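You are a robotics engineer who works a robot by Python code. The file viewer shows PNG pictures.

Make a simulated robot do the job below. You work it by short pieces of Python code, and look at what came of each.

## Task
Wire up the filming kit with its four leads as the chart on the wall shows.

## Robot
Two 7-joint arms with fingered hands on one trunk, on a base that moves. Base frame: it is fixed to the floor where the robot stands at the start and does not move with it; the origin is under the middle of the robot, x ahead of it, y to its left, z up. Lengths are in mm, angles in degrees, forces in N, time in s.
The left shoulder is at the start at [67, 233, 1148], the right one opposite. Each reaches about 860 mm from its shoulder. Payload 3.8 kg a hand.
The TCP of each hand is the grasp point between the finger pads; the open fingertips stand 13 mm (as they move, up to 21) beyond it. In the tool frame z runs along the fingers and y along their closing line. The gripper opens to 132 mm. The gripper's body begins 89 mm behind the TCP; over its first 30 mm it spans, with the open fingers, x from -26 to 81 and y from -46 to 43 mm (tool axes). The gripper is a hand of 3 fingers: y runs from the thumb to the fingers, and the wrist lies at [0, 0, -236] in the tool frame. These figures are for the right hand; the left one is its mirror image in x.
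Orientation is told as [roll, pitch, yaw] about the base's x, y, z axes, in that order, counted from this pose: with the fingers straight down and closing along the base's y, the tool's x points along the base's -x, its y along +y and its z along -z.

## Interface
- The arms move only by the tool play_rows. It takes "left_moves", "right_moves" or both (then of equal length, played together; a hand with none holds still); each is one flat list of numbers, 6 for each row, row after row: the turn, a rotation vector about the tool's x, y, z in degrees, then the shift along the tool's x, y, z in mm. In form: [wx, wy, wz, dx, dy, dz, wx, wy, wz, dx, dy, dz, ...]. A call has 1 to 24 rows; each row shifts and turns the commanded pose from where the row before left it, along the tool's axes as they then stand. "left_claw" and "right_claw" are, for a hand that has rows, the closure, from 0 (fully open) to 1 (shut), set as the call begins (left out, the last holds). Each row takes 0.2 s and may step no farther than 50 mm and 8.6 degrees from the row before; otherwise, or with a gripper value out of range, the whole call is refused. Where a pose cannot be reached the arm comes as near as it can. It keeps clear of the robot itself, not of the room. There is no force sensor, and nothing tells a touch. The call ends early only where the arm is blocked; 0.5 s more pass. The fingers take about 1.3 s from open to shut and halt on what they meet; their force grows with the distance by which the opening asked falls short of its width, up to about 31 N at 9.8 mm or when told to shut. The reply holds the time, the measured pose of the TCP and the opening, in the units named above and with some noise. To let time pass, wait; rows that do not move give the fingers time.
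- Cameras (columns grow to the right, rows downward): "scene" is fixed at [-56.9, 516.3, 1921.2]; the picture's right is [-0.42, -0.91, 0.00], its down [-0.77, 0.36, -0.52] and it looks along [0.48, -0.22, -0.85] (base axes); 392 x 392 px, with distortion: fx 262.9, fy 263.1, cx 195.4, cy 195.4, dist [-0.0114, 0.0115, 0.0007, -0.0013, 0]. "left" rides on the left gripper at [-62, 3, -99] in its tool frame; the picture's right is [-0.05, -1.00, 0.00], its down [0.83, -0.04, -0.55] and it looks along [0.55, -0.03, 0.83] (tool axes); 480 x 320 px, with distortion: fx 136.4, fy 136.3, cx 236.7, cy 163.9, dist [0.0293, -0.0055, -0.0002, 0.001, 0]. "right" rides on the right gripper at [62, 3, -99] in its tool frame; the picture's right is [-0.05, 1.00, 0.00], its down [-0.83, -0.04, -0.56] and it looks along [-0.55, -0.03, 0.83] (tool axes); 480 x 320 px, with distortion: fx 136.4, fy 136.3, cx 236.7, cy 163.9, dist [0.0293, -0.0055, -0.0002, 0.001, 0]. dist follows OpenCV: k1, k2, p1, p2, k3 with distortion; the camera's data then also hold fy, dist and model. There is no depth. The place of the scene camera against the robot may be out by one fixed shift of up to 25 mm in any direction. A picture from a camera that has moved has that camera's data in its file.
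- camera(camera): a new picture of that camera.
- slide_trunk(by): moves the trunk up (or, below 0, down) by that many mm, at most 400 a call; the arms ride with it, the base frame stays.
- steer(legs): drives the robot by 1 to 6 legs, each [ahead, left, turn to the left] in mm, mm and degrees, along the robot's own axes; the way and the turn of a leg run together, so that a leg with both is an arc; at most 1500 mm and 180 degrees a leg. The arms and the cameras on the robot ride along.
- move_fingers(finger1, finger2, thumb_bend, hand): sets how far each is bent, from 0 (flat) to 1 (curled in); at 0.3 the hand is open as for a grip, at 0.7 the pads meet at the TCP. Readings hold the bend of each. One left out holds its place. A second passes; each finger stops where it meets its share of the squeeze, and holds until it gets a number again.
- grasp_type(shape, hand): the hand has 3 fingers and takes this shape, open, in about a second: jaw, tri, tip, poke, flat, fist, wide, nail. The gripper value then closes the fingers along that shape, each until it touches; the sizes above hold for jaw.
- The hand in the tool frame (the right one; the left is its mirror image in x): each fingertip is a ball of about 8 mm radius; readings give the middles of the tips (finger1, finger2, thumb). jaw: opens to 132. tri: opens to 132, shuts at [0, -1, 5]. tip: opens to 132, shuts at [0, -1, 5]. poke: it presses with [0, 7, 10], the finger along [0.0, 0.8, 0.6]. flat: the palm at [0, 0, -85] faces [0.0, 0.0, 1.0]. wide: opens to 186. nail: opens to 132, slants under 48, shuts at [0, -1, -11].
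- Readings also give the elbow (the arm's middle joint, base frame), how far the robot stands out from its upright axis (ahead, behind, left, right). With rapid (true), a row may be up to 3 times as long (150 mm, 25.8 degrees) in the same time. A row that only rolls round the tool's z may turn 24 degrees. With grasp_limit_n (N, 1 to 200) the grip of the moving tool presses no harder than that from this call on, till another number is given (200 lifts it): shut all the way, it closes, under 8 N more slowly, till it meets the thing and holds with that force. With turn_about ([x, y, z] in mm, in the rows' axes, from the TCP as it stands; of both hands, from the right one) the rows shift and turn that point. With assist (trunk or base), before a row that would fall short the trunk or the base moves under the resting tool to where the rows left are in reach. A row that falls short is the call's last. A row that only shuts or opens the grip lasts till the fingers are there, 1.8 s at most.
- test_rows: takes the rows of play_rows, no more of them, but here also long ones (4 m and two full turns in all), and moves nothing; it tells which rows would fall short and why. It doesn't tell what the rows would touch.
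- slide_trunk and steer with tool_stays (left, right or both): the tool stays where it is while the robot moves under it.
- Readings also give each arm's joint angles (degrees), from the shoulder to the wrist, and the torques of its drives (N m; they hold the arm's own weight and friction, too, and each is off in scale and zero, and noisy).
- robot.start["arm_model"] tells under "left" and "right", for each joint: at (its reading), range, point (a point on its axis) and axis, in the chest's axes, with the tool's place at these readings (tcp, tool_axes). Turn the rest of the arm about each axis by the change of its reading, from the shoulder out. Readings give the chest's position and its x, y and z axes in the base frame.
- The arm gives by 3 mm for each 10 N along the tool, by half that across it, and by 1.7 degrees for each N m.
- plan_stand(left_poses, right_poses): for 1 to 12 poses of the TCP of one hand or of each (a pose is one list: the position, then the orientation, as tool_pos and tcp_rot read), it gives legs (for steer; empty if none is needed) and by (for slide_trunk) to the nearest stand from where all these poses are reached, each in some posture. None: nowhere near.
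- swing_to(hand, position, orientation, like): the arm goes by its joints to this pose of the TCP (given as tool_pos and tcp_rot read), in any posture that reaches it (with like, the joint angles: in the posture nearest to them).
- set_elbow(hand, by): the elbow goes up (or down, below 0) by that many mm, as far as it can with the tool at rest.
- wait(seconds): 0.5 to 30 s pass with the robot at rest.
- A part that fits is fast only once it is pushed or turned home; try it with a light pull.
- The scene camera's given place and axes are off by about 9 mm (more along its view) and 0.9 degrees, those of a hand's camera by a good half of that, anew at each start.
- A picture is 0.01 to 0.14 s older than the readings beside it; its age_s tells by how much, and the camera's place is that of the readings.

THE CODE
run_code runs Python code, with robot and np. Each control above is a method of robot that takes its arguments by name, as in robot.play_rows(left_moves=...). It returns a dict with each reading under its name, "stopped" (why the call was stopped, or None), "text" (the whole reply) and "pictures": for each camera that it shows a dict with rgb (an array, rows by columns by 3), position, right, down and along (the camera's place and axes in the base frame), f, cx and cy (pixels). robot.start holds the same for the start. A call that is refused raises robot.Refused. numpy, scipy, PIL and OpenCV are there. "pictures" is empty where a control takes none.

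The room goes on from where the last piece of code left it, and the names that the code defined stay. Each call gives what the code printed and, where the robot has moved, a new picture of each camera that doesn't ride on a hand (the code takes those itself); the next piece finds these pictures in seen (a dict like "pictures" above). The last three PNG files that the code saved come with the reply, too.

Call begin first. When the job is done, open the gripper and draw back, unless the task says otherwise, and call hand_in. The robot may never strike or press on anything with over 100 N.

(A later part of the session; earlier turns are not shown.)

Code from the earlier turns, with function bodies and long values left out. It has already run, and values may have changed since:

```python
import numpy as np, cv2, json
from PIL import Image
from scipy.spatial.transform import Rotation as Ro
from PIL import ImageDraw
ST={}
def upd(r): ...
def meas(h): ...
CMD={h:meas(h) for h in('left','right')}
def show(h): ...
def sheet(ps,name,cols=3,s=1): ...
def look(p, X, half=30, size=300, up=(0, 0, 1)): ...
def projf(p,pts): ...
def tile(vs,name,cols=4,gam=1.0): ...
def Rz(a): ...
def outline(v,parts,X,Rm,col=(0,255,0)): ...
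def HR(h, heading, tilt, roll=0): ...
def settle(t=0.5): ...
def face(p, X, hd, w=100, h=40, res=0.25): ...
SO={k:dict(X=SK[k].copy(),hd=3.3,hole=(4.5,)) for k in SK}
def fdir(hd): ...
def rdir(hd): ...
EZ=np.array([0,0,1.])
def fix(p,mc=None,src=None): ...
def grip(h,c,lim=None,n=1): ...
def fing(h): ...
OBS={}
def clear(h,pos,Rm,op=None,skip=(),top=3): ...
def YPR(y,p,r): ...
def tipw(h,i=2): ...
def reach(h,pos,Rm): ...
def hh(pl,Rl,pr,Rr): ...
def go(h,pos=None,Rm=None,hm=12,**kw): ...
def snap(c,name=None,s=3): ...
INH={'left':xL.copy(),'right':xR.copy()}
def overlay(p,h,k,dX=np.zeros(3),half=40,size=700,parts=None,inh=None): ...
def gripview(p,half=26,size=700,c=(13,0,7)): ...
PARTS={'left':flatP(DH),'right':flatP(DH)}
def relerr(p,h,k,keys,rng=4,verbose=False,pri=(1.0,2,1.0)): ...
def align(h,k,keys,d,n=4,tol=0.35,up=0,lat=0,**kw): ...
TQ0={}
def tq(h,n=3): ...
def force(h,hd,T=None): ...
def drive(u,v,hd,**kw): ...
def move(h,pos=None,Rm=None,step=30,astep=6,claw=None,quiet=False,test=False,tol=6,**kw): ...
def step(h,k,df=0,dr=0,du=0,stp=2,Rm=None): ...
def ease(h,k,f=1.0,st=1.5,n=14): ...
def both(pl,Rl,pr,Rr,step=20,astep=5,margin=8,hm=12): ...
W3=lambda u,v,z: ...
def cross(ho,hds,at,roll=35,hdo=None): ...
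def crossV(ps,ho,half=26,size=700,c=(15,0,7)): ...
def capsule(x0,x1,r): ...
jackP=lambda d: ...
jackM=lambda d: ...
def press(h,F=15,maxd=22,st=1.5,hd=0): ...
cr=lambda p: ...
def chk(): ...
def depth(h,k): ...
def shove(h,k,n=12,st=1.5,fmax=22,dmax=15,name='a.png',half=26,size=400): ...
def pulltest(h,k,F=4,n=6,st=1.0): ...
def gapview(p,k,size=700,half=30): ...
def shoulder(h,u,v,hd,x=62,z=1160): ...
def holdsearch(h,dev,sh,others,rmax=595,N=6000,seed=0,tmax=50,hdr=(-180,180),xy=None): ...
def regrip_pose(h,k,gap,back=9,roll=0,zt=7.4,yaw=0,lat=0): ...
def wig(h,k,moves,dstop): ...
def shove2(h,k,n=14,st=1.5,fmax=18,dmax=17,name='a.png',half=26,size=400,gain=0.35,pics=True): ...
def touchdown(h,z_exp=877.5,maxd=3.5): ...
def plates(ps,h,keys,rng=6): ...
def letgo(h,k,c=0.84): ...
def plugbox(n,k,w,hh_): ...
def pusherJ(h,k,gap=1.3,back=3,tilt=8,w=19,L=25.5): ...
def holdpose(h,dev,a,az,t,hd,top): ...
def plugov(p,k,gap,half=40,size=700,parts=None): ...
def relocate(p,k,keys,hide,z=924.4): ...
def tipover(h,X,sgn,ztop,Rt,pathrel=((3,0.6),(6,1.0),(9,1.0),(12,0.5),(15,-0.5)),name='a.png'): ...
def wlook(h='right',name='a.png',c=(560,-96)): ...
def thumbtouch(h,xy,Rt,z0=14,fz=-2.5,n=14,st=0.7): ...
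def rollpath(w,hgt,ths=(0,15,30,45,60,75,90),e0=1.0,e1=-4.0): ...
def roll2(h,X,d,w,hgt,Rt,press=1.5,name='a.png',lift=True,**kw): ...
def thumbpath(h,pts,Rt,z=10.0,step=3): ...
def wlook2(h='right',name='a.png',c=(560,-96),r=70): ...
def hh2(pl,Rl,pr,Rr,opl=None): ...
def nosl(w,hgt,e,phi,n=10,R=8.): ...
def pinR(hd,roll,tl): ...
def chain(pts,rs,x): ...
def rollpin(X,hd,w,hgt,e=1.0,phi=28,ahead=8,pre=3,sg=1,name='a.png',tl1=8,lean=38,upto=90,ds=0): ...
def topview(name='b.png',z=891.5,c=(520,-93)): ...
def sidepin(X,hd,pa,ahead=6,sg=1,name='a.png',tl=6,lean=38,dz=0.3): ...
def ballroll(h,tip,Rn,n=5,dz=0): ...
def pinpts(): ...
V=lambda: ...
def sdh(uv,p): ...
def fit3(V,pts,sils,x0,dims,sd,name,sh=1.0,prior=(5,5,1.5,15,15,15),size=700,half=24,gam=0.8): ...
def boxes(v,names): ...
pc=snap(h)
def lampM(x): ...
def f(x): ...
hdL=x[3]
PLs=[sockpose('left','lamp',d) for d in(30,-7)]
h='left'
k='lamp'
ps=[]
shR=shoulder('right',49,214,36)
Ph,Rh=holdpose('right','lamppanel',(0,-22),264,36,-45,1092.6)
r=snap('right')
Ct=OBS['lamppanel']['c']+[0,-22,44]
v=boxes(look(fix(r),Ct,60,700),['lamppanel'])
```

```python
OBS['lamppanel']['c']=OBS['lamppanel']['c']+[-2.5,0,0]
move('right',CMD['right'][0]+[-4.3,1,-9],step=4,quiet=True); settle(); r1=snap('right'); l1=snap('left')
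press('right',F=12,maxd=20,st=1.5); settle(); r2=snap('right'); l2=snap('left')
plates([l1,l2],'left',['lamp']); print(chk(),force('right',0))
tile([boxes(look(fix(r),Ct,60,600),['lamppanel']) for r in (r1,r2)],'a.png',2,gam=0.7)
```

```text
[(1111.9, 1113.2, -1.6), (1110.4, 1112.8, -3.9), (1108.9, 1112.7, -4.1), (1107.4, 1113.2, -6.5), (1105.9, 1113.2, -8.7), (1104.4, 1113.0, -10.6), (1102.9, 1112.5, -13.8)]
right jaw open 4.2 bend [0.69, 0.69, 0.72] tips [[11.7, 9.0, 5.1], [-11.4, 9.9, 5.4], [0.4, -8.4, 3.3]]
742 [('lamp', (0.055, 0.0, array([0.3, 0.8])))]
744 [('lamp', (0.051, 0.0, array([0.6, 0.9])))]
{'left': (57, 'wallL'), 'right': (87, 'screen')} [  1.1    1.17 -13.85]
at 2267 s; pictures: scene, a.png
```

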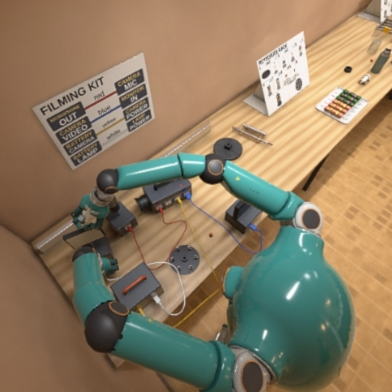

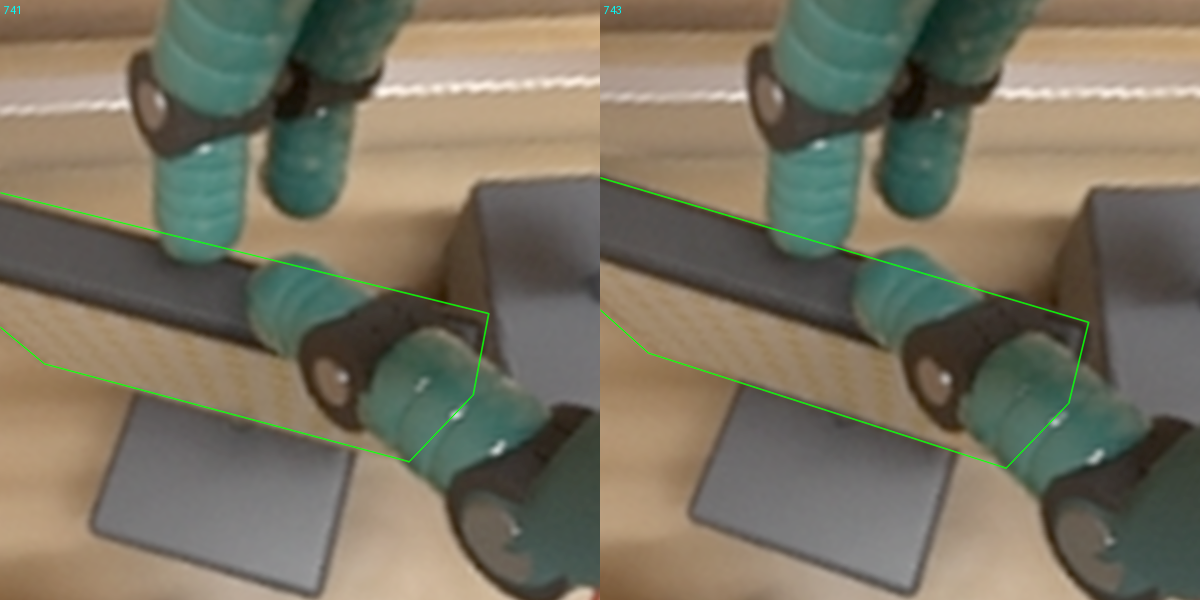

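```python
ims=[]
for p in (ps[1],ps[2],l2,pc):
    v=face(fix(p),SO[k]['X']*[1,1,0]+[0,0,915],SO[k]['hd'],50,45,0.16); I=Image.fromarray((255*(v['rgb']/255.)**0.7).astype(np.uint8)); D=ImageDraw.Draw(I)
    for z in (879,908.9,921.3,933.7,950.5):
        y=(960-z)/0.16
        for x0 in range(0,620,60): D.line([x0,y,x0+14,y],fill=(0,255,255))
    ims.append(np.asarray(I))
tile(ims,'a.png',2)
```

```text
at 2267 s; pictures: a.png
```

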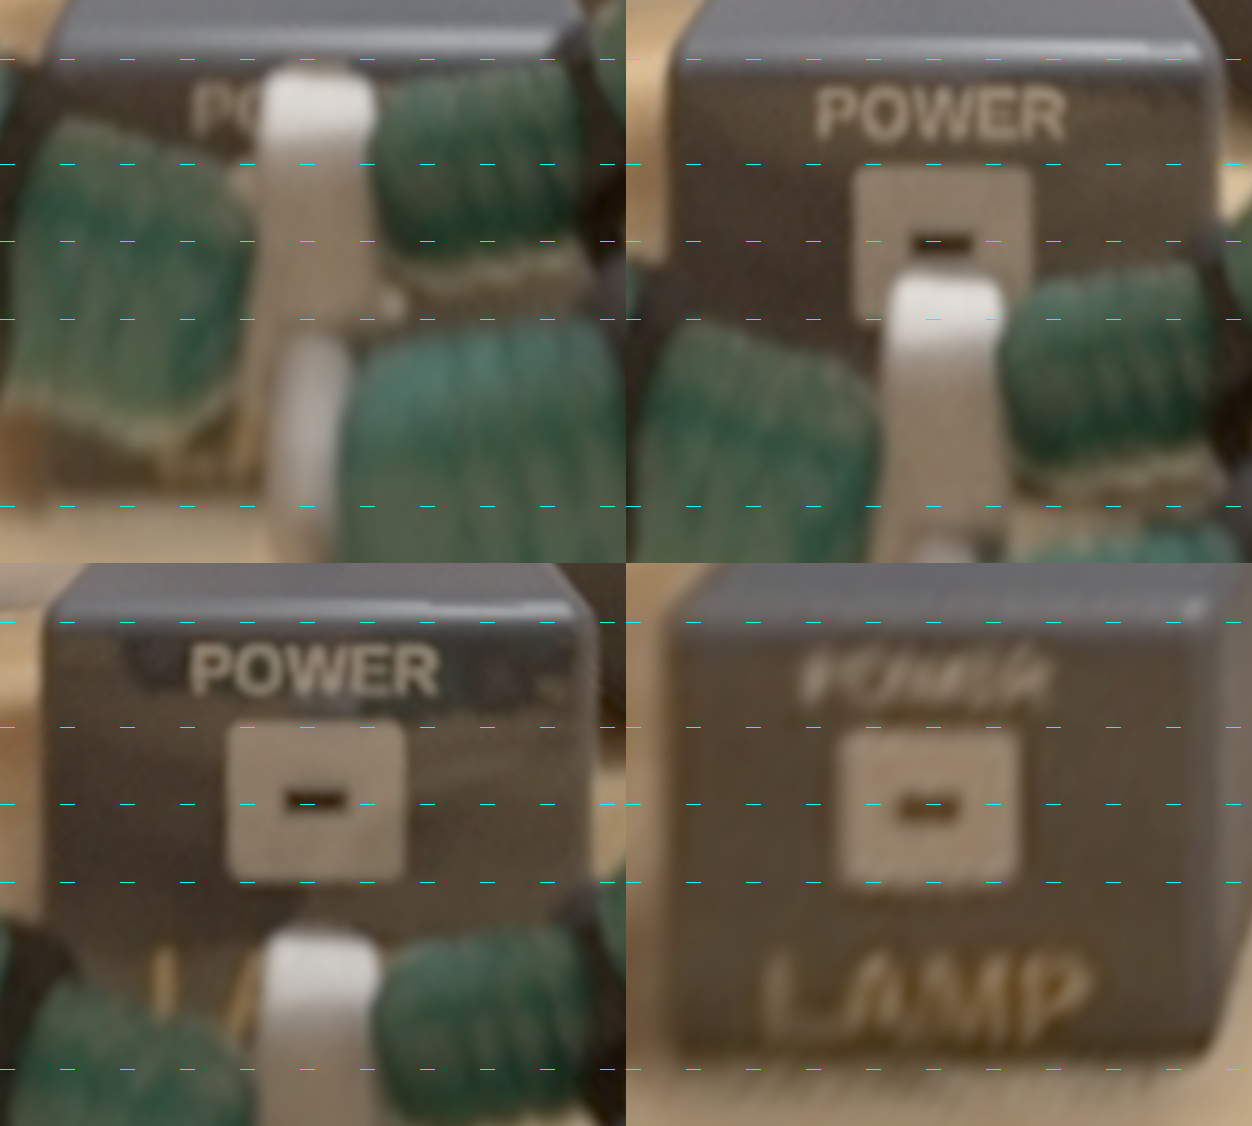

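```python
SO[k]['X']=SO[k]['X']+0.5*rdir(hdL)+0.5*fdir(hdL)+[0,0,0.3]; SO[k]['hole']=(9.6,3.6)
p3,e,dX=align(h,k,['lamp'],9); v3=overlay(p3,h,k,dX,parts=PARTS[h],half=22,size=600)
p4,e,dX=align(h,k,['lamp'],3.5); v4=overlay(p4,h,k,dX,parts=PARTS[h],half=22,size=600)
tile([v3,v4],'a.png',2); print(chk(),hh(*meas('left'),*meas('right')),force('right',0))
```

```text
pic 745 tip fwd/right/up [-24.47   1.02  -0.29] ang [-0.08 -0.07  0.14] dX(f,r,u) [ 0.17 -0.    0.25] ['lamp']
pic 746 tip fwd/right/up [-9.14  0.23  0.39] ang [-0.08 -0.08  0.14] dX(f,r,u) [-0.47  0.05 -0.61] ['lamp']
pic 747 tip fwd/right/up [-8.67  0.17 -0.02] ang [-0.08 -0.08  0.15] dX(f,r,u) [-0.53  0.02 -0.69] ['lamp']
pic 748 tip fwd/right/up [-8.08  0.14 -0.6 ] ang [-0.07 -0.08  0.15] dX(f,r,u) [0.06 0.49 0.08] ['lamp']
pic 749 tip fwd/right/up [-4.92  0.33  0.43] ang [-0.08 -0.17  0.13] dX(f,r,u) [ 0.18 -0.55  0.23] ['lamp']
pic 750 tip fwd/right/up [-3.66 -0.02  0.37] ang [-0.08 -0.17  0.14] dX(f,r,u) [-0.25 -0.42 -0.31] ['lamp']
pic 751 tip fwd/right/up [-3.64  0.12  0.81] ang [-0.07 -0.18  0.14] dX(f,r,u) [-0.31 -0.47 -0.38] ['lamp']
{'left': (24, 'wallL'), 'right': (91, 'screen')} 33.17947033512338 [  1.52  -0.15 -13.21]
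at 2275 s; pictures: scene, a.png
```

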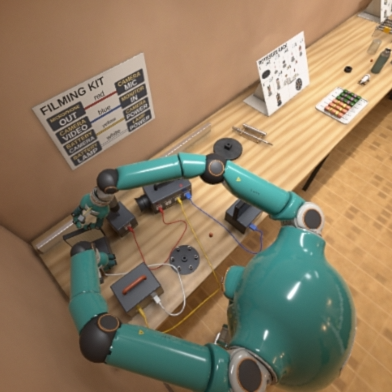

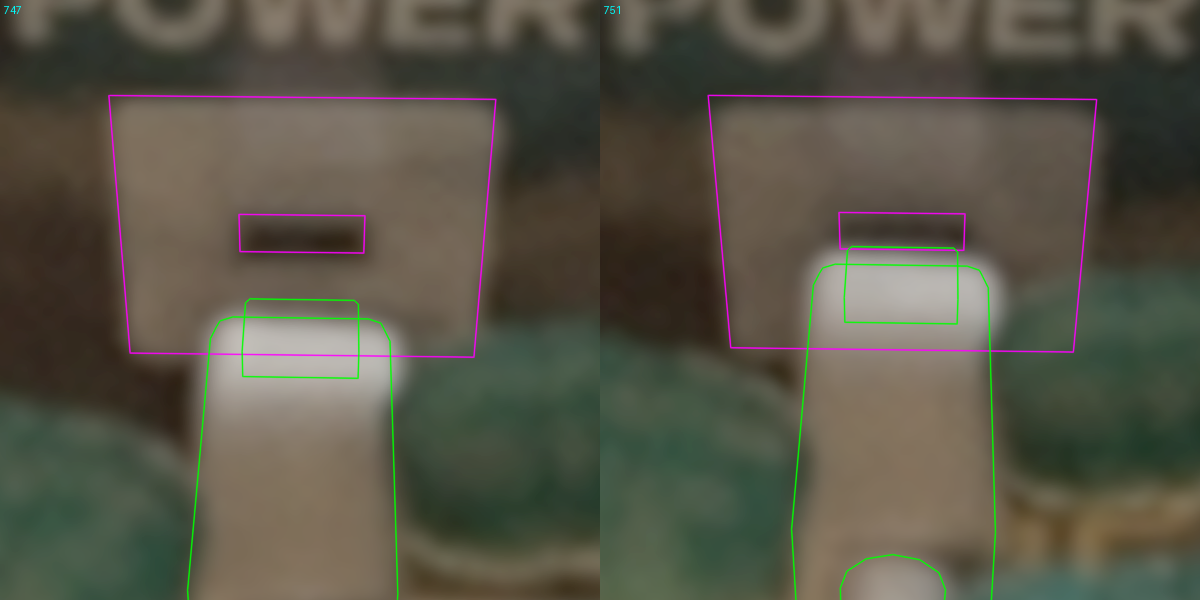

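```python
upd(robot.set_elbow(hand='left',by=35)); print(chk())
p4,e,dX=align(h,k,['lamp'],3.0,up=-0.2,n=3)
TQ0[h]=tq(h); shove2(h,k,n=9,st=1.1,fmax=5.5,dmax=8,half=20)
```

```text
{'left': (62, 'lamppanel'), 'right': (90, 'screen')}
pic 752 tip fwd/right/up [-3.13  0.23 -0.11] ang [-0.08 -0.18  0.13] dX(f,r,u) [ 0.27 -0.22  0.33] ['lamp']
F   0.6   0.2  -0.8  depth  -2.3 -0.0  1.1  holder moved  0.0 8.1
F   2.2  -0.3   0.7  depth  -1.8 -0.3  0.6  holder moved -0.1 8.1
F   3.1   0.2   1.7  depth  -2.2  0.7 -0.9  holder moved  0.1 8.2
F   4.3   0.2   0.7  depth  -1.9  0.6 -1.0  holder moved  0.0 8.2
F   6.8  -0.8   1.1  depth  -0.9 -0.5 -0.2  holder moved  0.8 8.1
{'left': (55, 'wallL'), 'right': (90, 'screen')}
at 2281 s; pictures: scene, a.png
```

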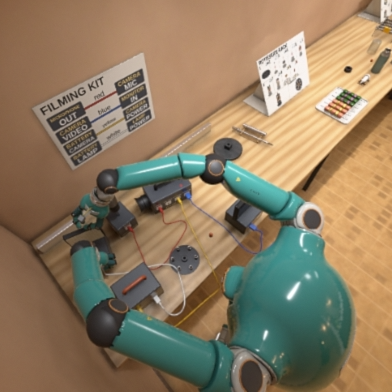

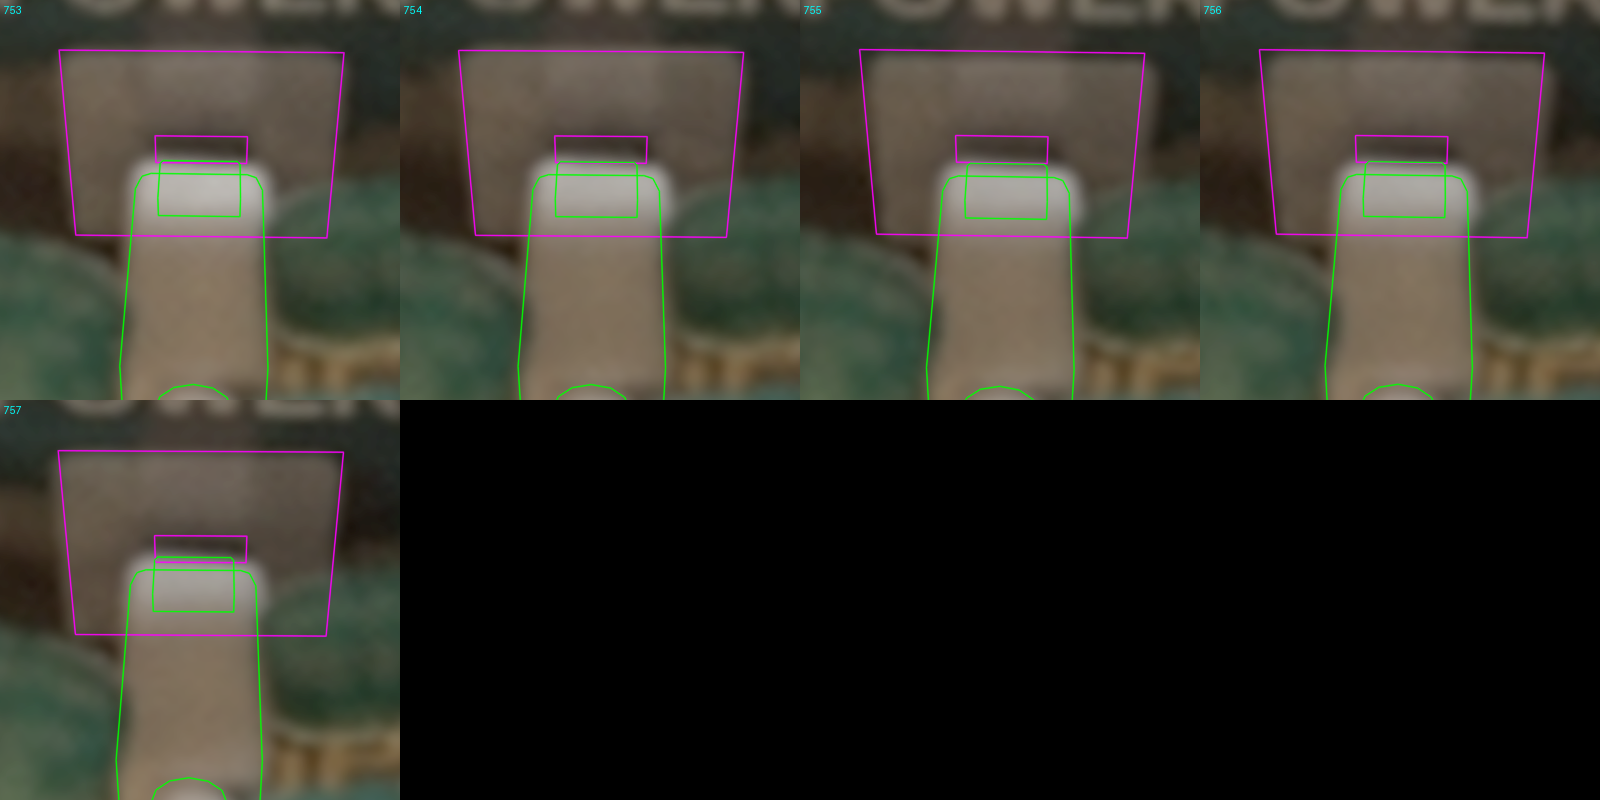

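```python
ease(h,k,f=0.8,st=1.3); step(h,k,-1.5); settle(); p=snap(h); relerr(p,h,k,['lamp'])
SO[k]['X']=SO[k]['X']-1.9*fdir(hdL)+[0,0,1.6]
p4,e,dX=align(h,k,['lamp'],2.0,up=0,n=4)
TQ0[h]=tq(h); shove2(h,k,n=9,st=1.0,fmax=5.5,dmax=8,half=20)
```

```text
ease [(4.3, -27.0), (1.7, -27.1), (0.9, -27.2), (-2.0, -27.0)]
pic 758 tip fwd/right/up [-3.18 -0.14 -0.26] ang [-0.17 -0.08  0.05] dX(f,r,u) [-0.19 -0.65 -0.24] ['lamp']
pic 759 tip fwd/right/up [-1.4  -0.12 -1.9 ] ang [-0.17 -0.08  0.05] dX(f,r,u) [-0.24 -0.54 -0.3 ] ['lamp']
pic 760 tip fwd/right/up [-3.18 -0.06 -0.09] ang [-0.17 -0.07  0.05] dX(f,r,u) [0.19 0.28 0.23] ['lamp']
F   1.0   0.2   0.0  depth  -2.8 -0.2  0.5  holder moved -0.1 8.3
F   2.2   0.3  -0.4  depth  -1.5 -0.1 -0.5  holder moved  0.0 7.8
F   3.7  -0.4  -0.6  depth  -1.0 -0.5 -0.3  holder moved  0.0 7.8
F   4.2   0.3   0.4  depth  -1.6  0.0 -1.4  holder moved -0.1 7.8
F   5.5  -0.2   0.5  depth  -1.3 -0.3 -1.0  holder moved -0.1 7.8
F   6.2   0.3   0.8  depth   1.4 -0.7 -1.9  holder moved -0.1 7.8
{'left': (28, 'wallL'), 'right': (88, 'screen')}
at 2290 s; pictures: scene, a.png
```

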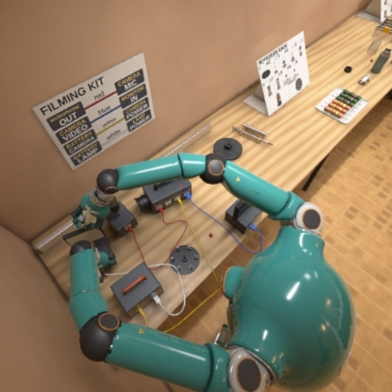

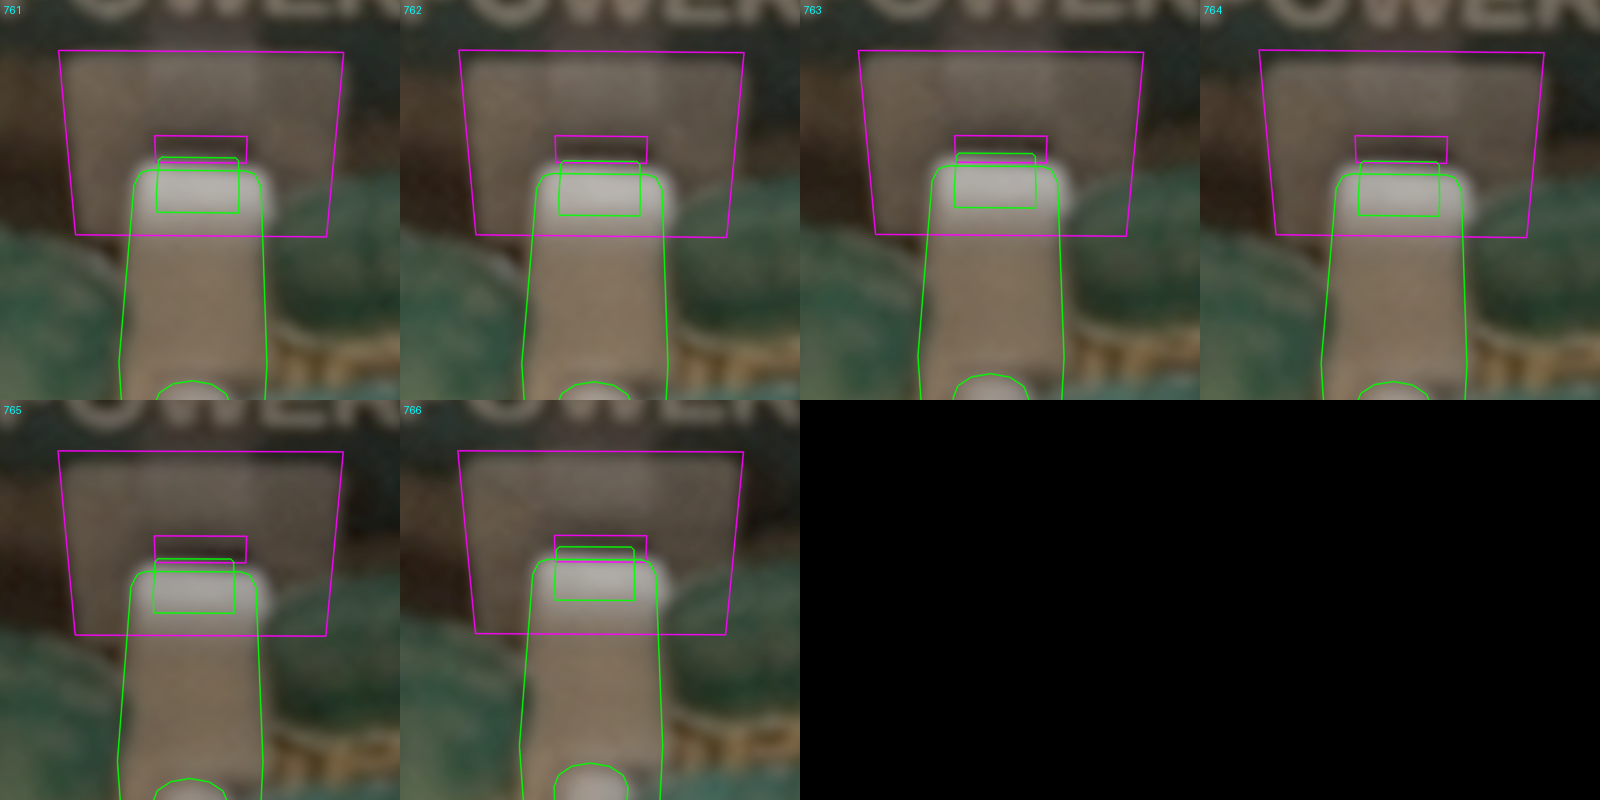

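```python
settle(); r=snap('right'); l=snap('left'); print(fix(r)['position'],force(h,hdL),depth(h,k))
tile([look(fix(r),SO[k]['X']-8*fdir(hdL),30,700,up=fdir(hdL)),look(fix(l),SO[k]['X']-4*fdir(hdL),20,700)],'a.png',2,gam=0.7)
```

```text
[ 399.35  683.48 1230.84] [6.33 0.22 0.74] [ 1.51 -0.69 -2.03]
at 2291 s; pictures: scene, a.png
```

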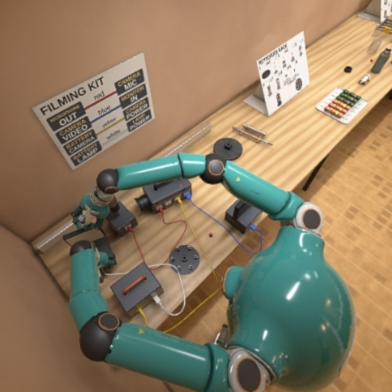

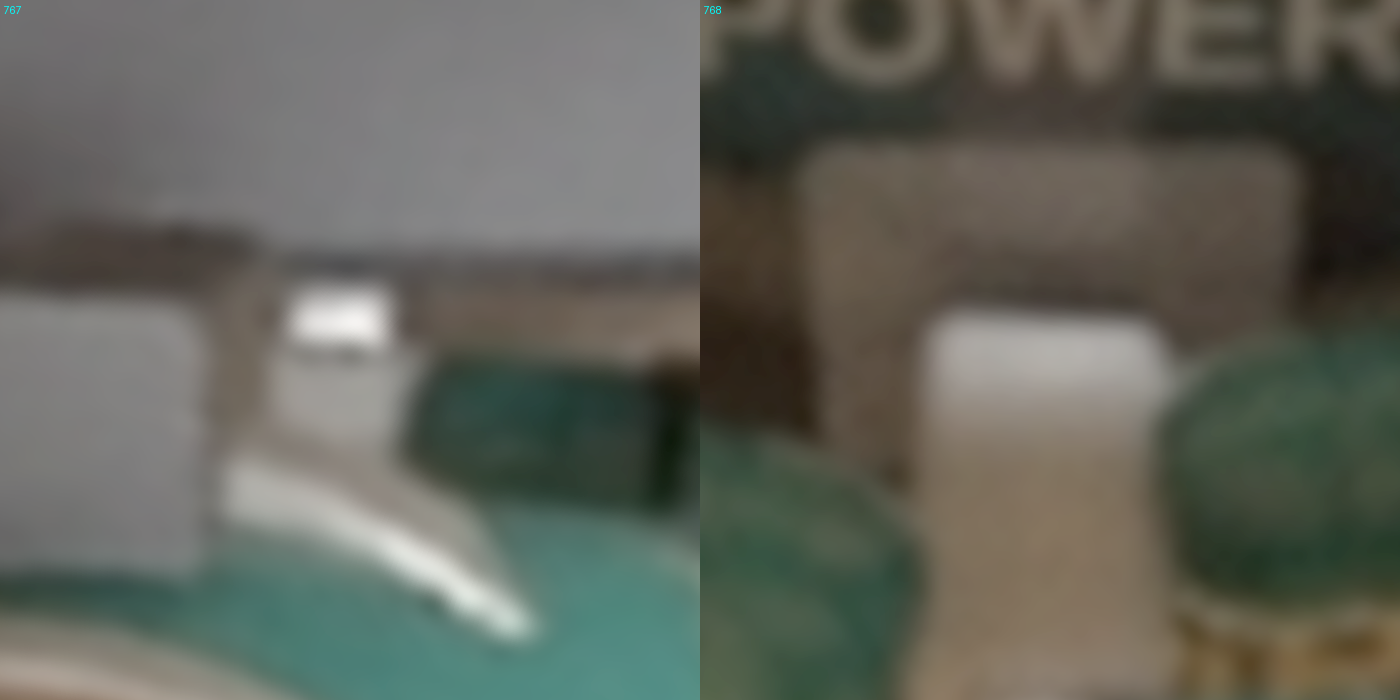

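```python
def duo(): 
    r=snap('right'); l=snap('left'); return np.vstack([(255*(look(fix(r),SO[k]['X']-6*fdir(hdL),16,320,up=fdir(hdL))['rgb']/255.)).astype(np.uint8),(255*(look(fix(l),SO[k]['X']-6*fdir(hdL),20,320)['rgb']/255.)**0.7).astype(np.uint8)])
vs=[duo()]; grip(h,1,lim=17); settle(1); fing(h); vs.append(duo())
for i in range(4):
    step(h,k,0.9); Fz=force(h,hdL); print(Fz,depth(h,k),ST['left_opening']); vs.append(duo())
    if Fz[0]>10: break
tile(vs,'a.png',6); print(chk())
```

```text
left nail open 7.7 bend [0.73, 0.72, 0.89] tips [[-12.1, 10.6, -10.6], [12.1, 14.2, -10.7], [-0.2, -10.6, -12.5]]
[ 6.33 -0.02  0.51] [ 1.61 -0.7  -2.13] 7.7
[7.31 0.54 0.48] [ 1.91 -0.67 -1.93] 7.7
[ 9.87 -0.1   0.15] [ 2.12 -0.13 -1.22] 7.7
[11.06 -0.34 -0.29] [ 2.22 -0.13 -1.22] 7.7
{'left': (29, 'wallL'), 'right': (89, 'screen')}
at 2294 s; pictures: scene, a.png
```

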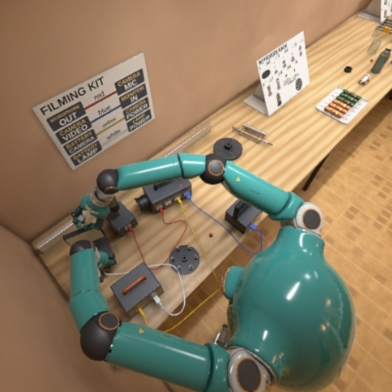

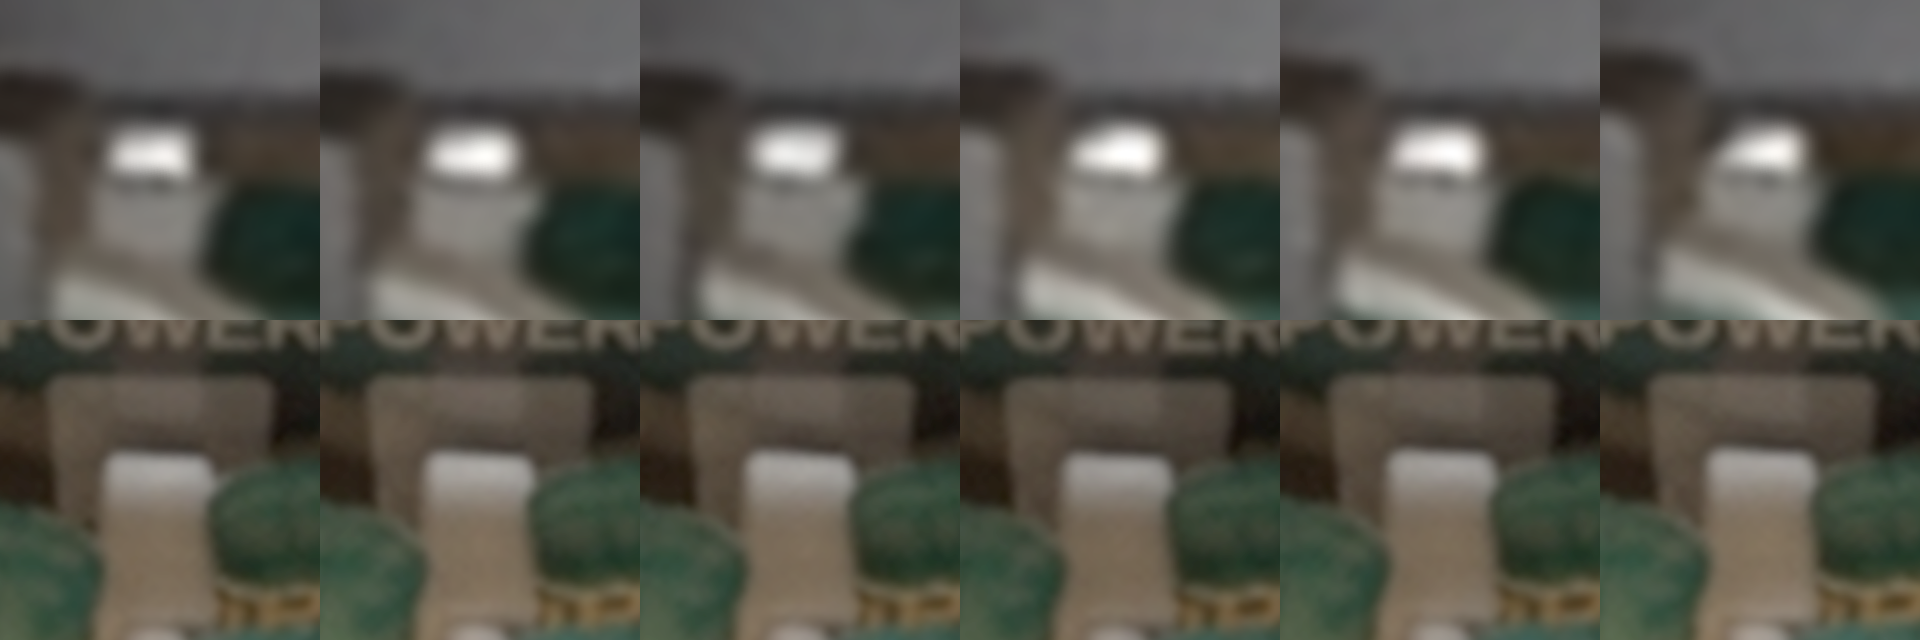

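```python
vs=[]; pR=meas('right')[0]
for i in range(6):
    step(h,k,0.9); Fz=force(h,hdL); d_=depth(h,k); print(Fz,d_,ST['left_opening'],meas('right')[0]-pR); vs.append(duo())
    if Fz[0]>15 or d_[0]>5.5: break
tile(vs,'a.png',6); print(chk())
```

```text
[11.93  0.34  0.34] [ 2.51 -0.01 -1.42] 7.7 [ 0.  -0.2  0.3]
[13.22 -1.02 -0.33] [ 3.34 -0.68 -1.52] 7.7 [ 0.  -0.2  0.3]
[10.82 -0.69  0.25] [ 5.69  0.25 -0.77] 7.9 [ 0.1 -0.1  0.2]
{'left': (34, 'wallL'), 'right': (89, 'screen')}
at 2296 s; pictures: scene, a.png
```

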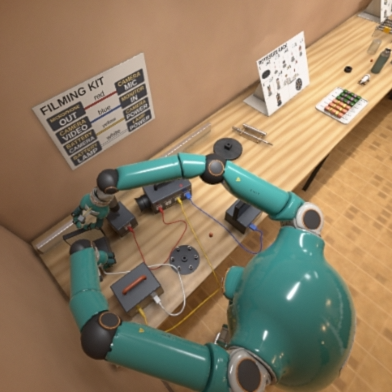

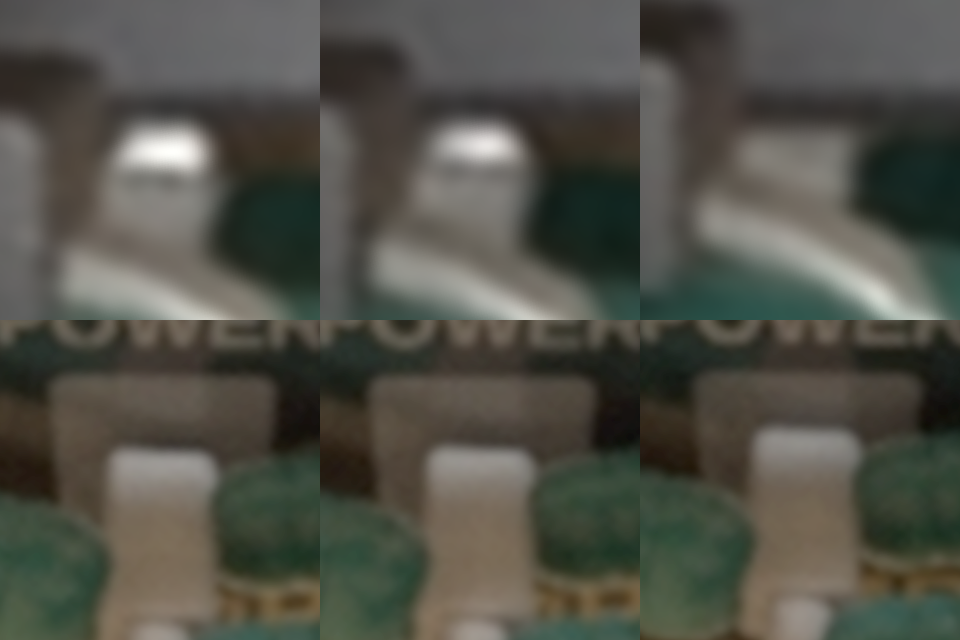

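```python
vs=[]
for i in range(5):
    step(h,k,0.9); Fz=force(h,hdL); d_=depth(h,k); print(Fz,d_,ST['left_opening'],meas('right')[0]-pR)
    if Fz[0]>15: break
vs.append(duo())
ease(h,k); vs.append(duo()); pp=pulltest(h,k,F=5,n=7); vs.append(np.vstack([look(fix(pp),SO[k]['X']-6*fdir(hdL),20,320)['rgb']]*2)); vs.append(duo())
tile(vs,'a.png',6); print(chk())
```

```text
[10.47 -1.03  0.23] [ 5.69  0.21 -0.67] 7.9 [ 0.  -0.1  0.1]
[12.57 -0.3  -1.21] [ 5.9   0.32 -0.62] 7.9 [ 0.  -0.2  0.1]
[13.09 -0.48 -0.38] [ 6.    0.32 -0.62] 7.9 [ 0.  -0.1  0. ]
[14.52 -1.07 -0.8 ] [6.81 0.05 0.58] 8.0 [ 0.3  0.  -0.1]
[13.83 -0.96 -0.65] [ 7.43 -0.22 -0.82] 8.0 [ 0.5 -0.1 -0.2]
ease [(10.2, -18.8), (8.2, -18.9), (5.3, -18.3), (3.5, -18.4), (0.7, -18.6)]
pull [(-1.1, 7.1), (-3.0, 6.5), (-5.0, 6.3)]
back [(-4.0, 6.4), (0.6, 6.7), (2.9, 6.9), (5.2, 7.0), (6.7, 7.3)]
ease [(5.8, -18.8), (4.8, -18.9), (3.6, -18.9), (1.7, -19.1), (-1.6, -20.4)]
{'left': (28, 'wallL'), 'right': (88, 'screen')}
at 2306 s; pictures: scene, a.png
```

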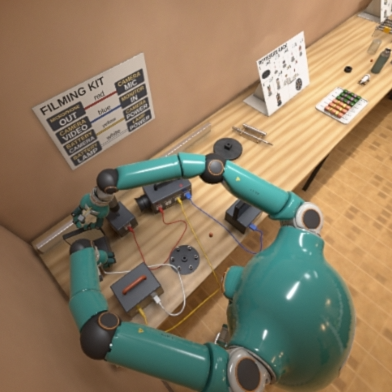

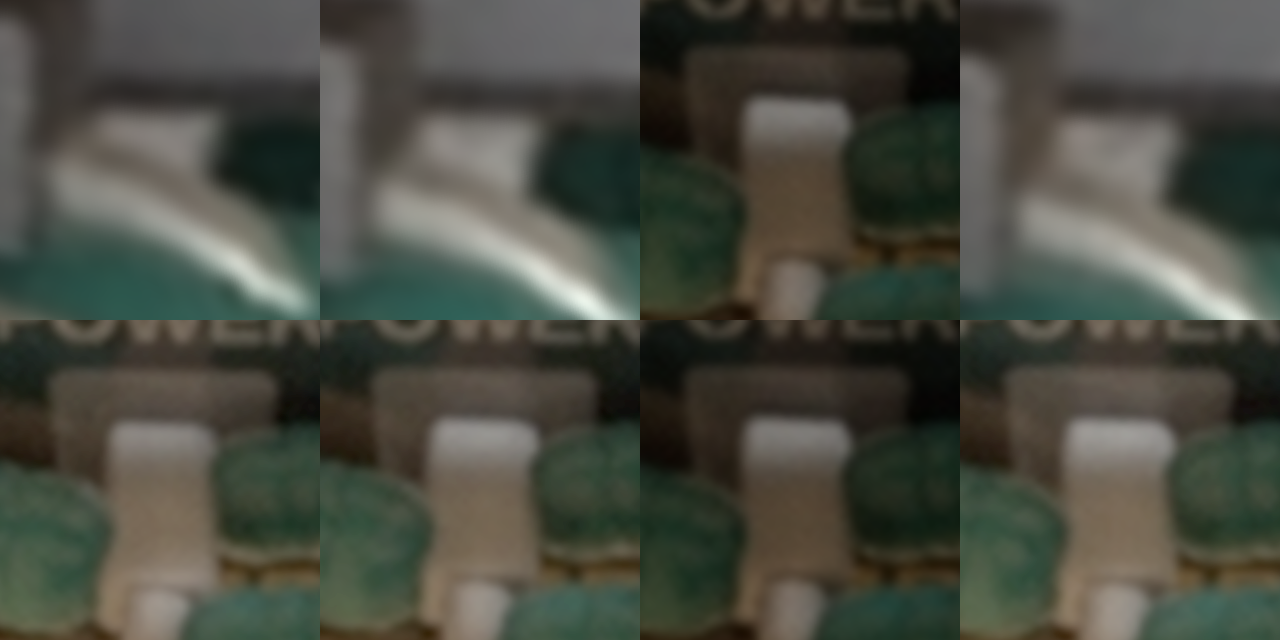

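```python
grip('left',0.81); settle(); fing('left')
move('right',CMD['right'][0]+[0,0,14],step=3,quiet=True,tol=25); move('right',CMD['right'][0]+[0,-25,45],step=8,quiet=True)
go('right',W3(520,300,1250),Ro.from_rotvec(np.radians(25)*np.cross(EZ,fdir(264))).as_matrix()@HR('right',-20,0),step=15,quiet=True); print(chk())
upd(robot.set_elbow(hand='left',by=30))
p=letgo('left',k,0.81); print(chk())
tile([look(fix(p),SO[k]['X']-10*fdir(hdL),35,700)],'a.png',1,gam=0.7)
OBS['pLAMP']=dict(c=SO[k]['X']-22*fdir(hdL),R=Rz(hdL),h=np.array([22,8,6.]))
```

```text
left nail open 24.4 bend [0.68, 0.68, 0.51] tips [[-10.9, 20.9, -11.1], [12.4, 21.1, -10.0], [0.2, -22.0, -11.7]]
{'left': (30, 'wallL'), 'right': (131, 'screen')}
left nail open 24.4 bend [0.68, 0.68, 0.51] tips [[-10.9, 20.9, -11.1], [12.4, 21.1, -10.0], [0.2, -22.0, -11.7]]
{'left': (33, 'wallL'), 'right': (132, 'screen')}
at 2321 s; pictures: scene, a.png
```

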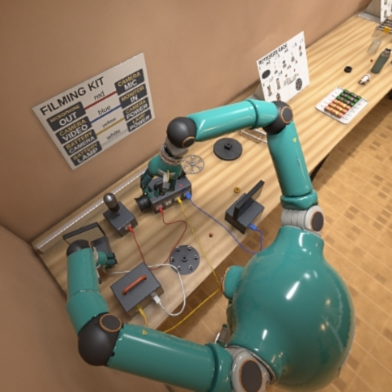

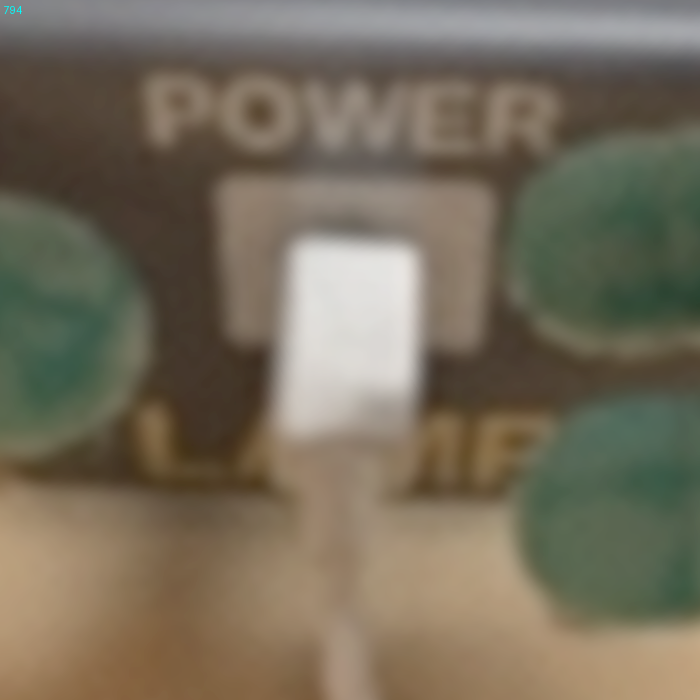

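```python
upd(robot.set_elbow(hand='left',by=30))
go('left',CMD['left'][0]+[0,-10,110],step=12,quiet=True,margin=5); print(chk())
upd(robot.set_elbow(hand='left',by=30))
go('left',W3(480,470,1200),HR('left',15,0),step=15,quiet=True); print(chk(),Rz(-20)@np.array(ST['left_elbow']))
settle(); l=snap('left'); sheet([l],'a.png',1,3)
```

```text
{'left': (33, 'wallL'), 'right': (126, 'screen')}
{'left': (42, 'wallL'), 'right': (129, 'screen')} [ 214.33  601.15 1391.3 ]
at 2330 s; pictures: scene, a.png
```

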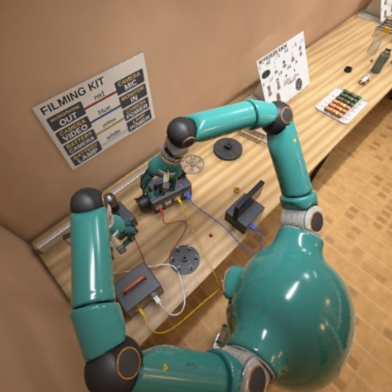

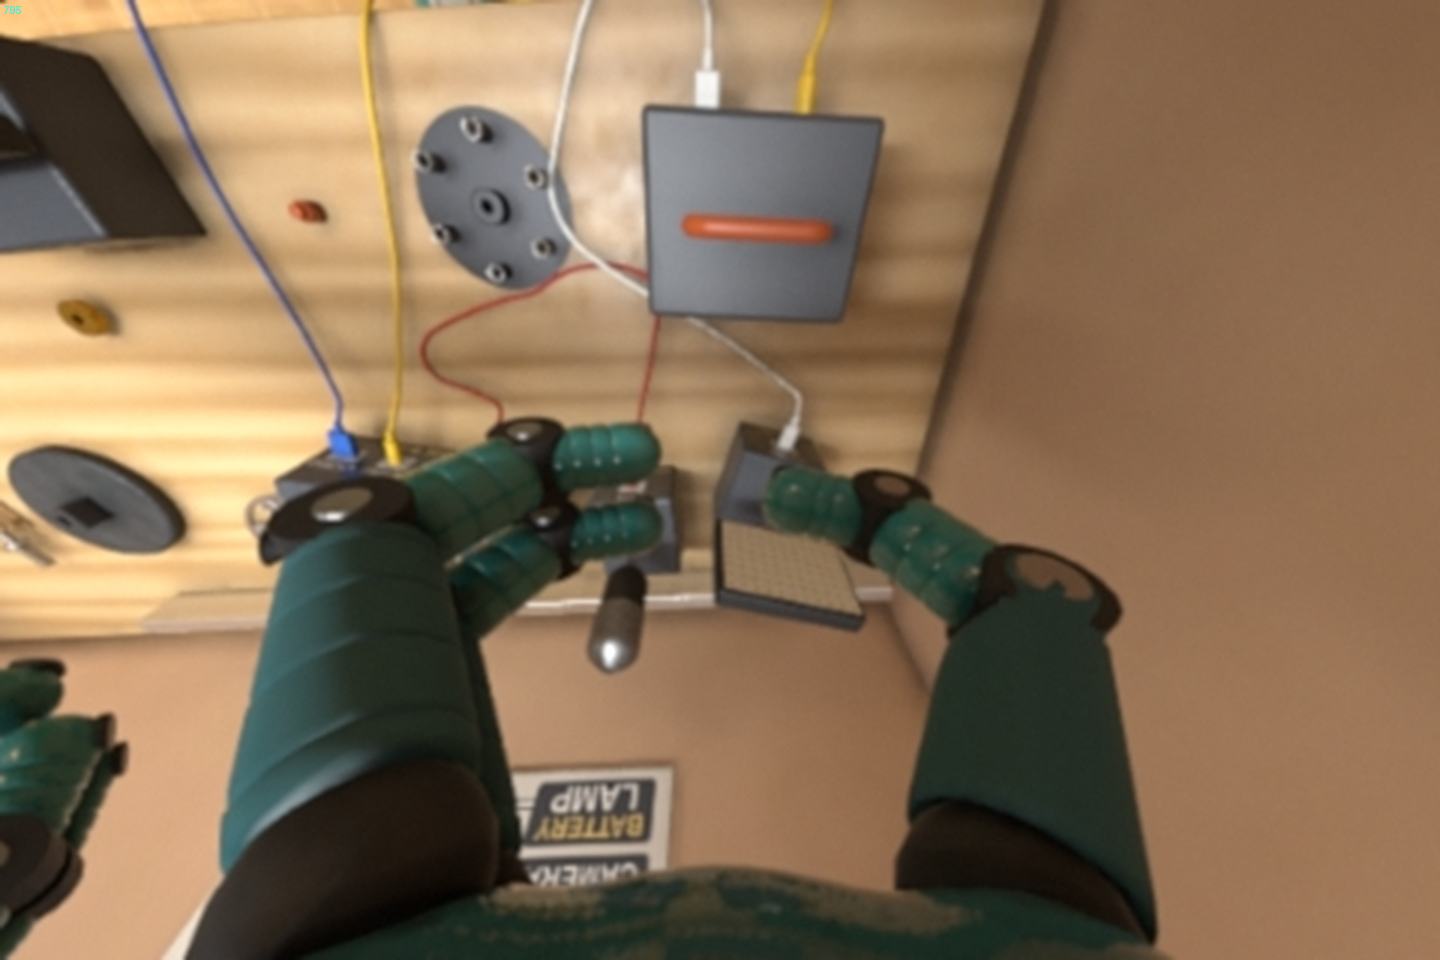

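```python
go('right',W3(480,150,1260),HR('right',20,0),quiet=True)
drive(10,214,20); drive(0,80,20); print(chk())
Pg=np.array([362,690,995.]); Rg=HR('left',92,30)
print(clear('left',Pg,Rg,top=4))
go('left',Pg+[0,-40,130],Rg,quiet=True); print(chk()); go('left',Pg,Rg,step=12,quiet=True,margin=6); settle(); p=snap('left'); print(chk(),fix(p)['position'])
tile([look(fix(p),SO[k]['X']-8*fdir(hdL),30,800)],'a.png',1,gam=0.7)
```

```text
drive None [-67.3 201.9  20.4] uv [  5.81 212.74] arms (102, 'wallL') (217, 'screen')
drive None [-23.2  76.2  20.2] uv [ 4.26 79.54] arms (233, 'wallL') (242, 'screen')
{'left': (233, 'wallL'), 'right': (242, 'screen')}
[(10.3, 'lamppanel'), (35.2, 'lampstem'), (41.1, 'lamp'), (48.7, 'bat')]
{'left': (142, 'wallL'), 'right': (243, 'screen')}
{'left': (110, 'lamppanel'), 'right': (240, 'screen')} [ 369.11  588.31 1053.11]
at 2344 s; pictures: scene, a.png
```

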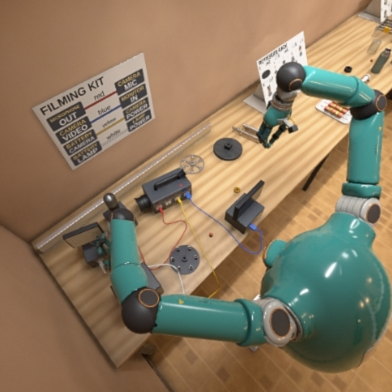

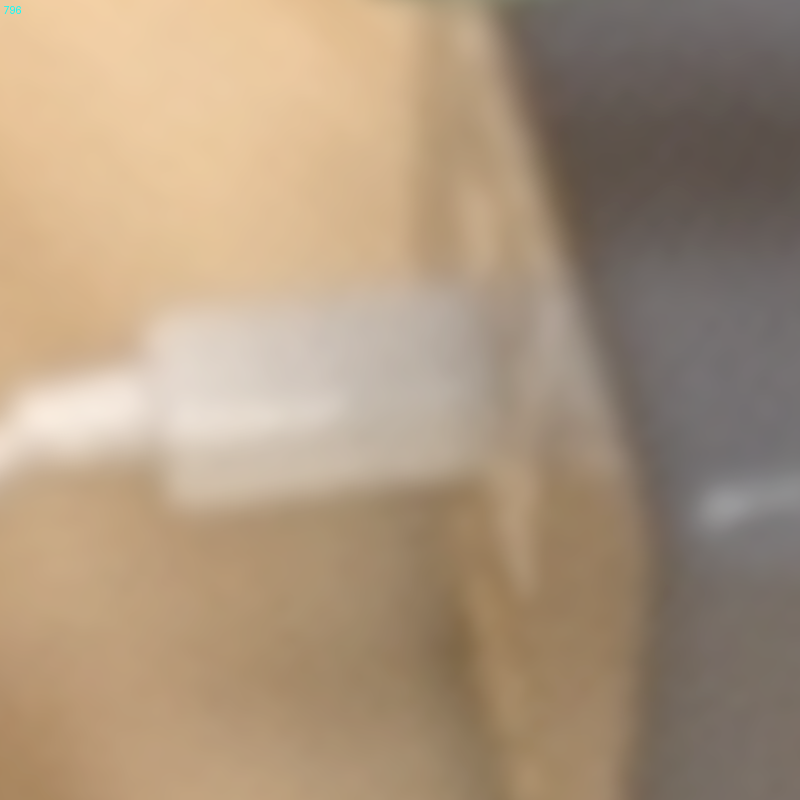

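```python
go('left',Pg+[-20,-60,110],Rg,quiet=True,margin=6)
vs=[]
go('left',W3(600,400,1060),HR('left',110,20),quiet=True); settle(); p=snap('left'); vs.append(look(fix(p),SO['mOUT']['X']-10*fdir(SO['mOUT']['hd']),32,500))
go('left',W3(560,300,1050),HR('left',70,20),quiet=True); settle(); p=snap('left')
for kk in ('cMIC','cPOW','cVID'): vs.append(look(fix(p),SO[kk]['X']-10*fdir(SO[kk]['hd']),32,500))
go('left',W3(540,250,1040),HR('left',20,30),quiet=True); settle(); pf=snap('left'); vs.append(look(fix(pf),SO['cPOW']['X']/2+SO['cPH']['X']/2,95,500))
go('left',W3(400,330,1250),HR('left',20,0),quiet=True); print(chk())
drive(-100,60,20)
go('right',W3(300,-60,1200),HR('right',40,0),quiet=True); go('right',W3(255,10,1040),HR('right',105,20),quiet=True); settle(); p=snap('right'); vs.append(look(fix(p),SO['monIN']['X']-10*fdir(SO['monIN']['hd']),32,500)); print(chk())
tile(vs,'a.png',3,gam=0.7)
```

```text
{'left': (126, 'wallL'), 'right': (239, 'screen')}
drive None [-117.1   19.    20.4] uv [-103.54   57.9 ] arms (143, 'wallL') (334, 'screen')
{'left': (144, 'wallL'), 'right': (161, 'screen')}
at 2362 s; pictures: scene, a.png
```

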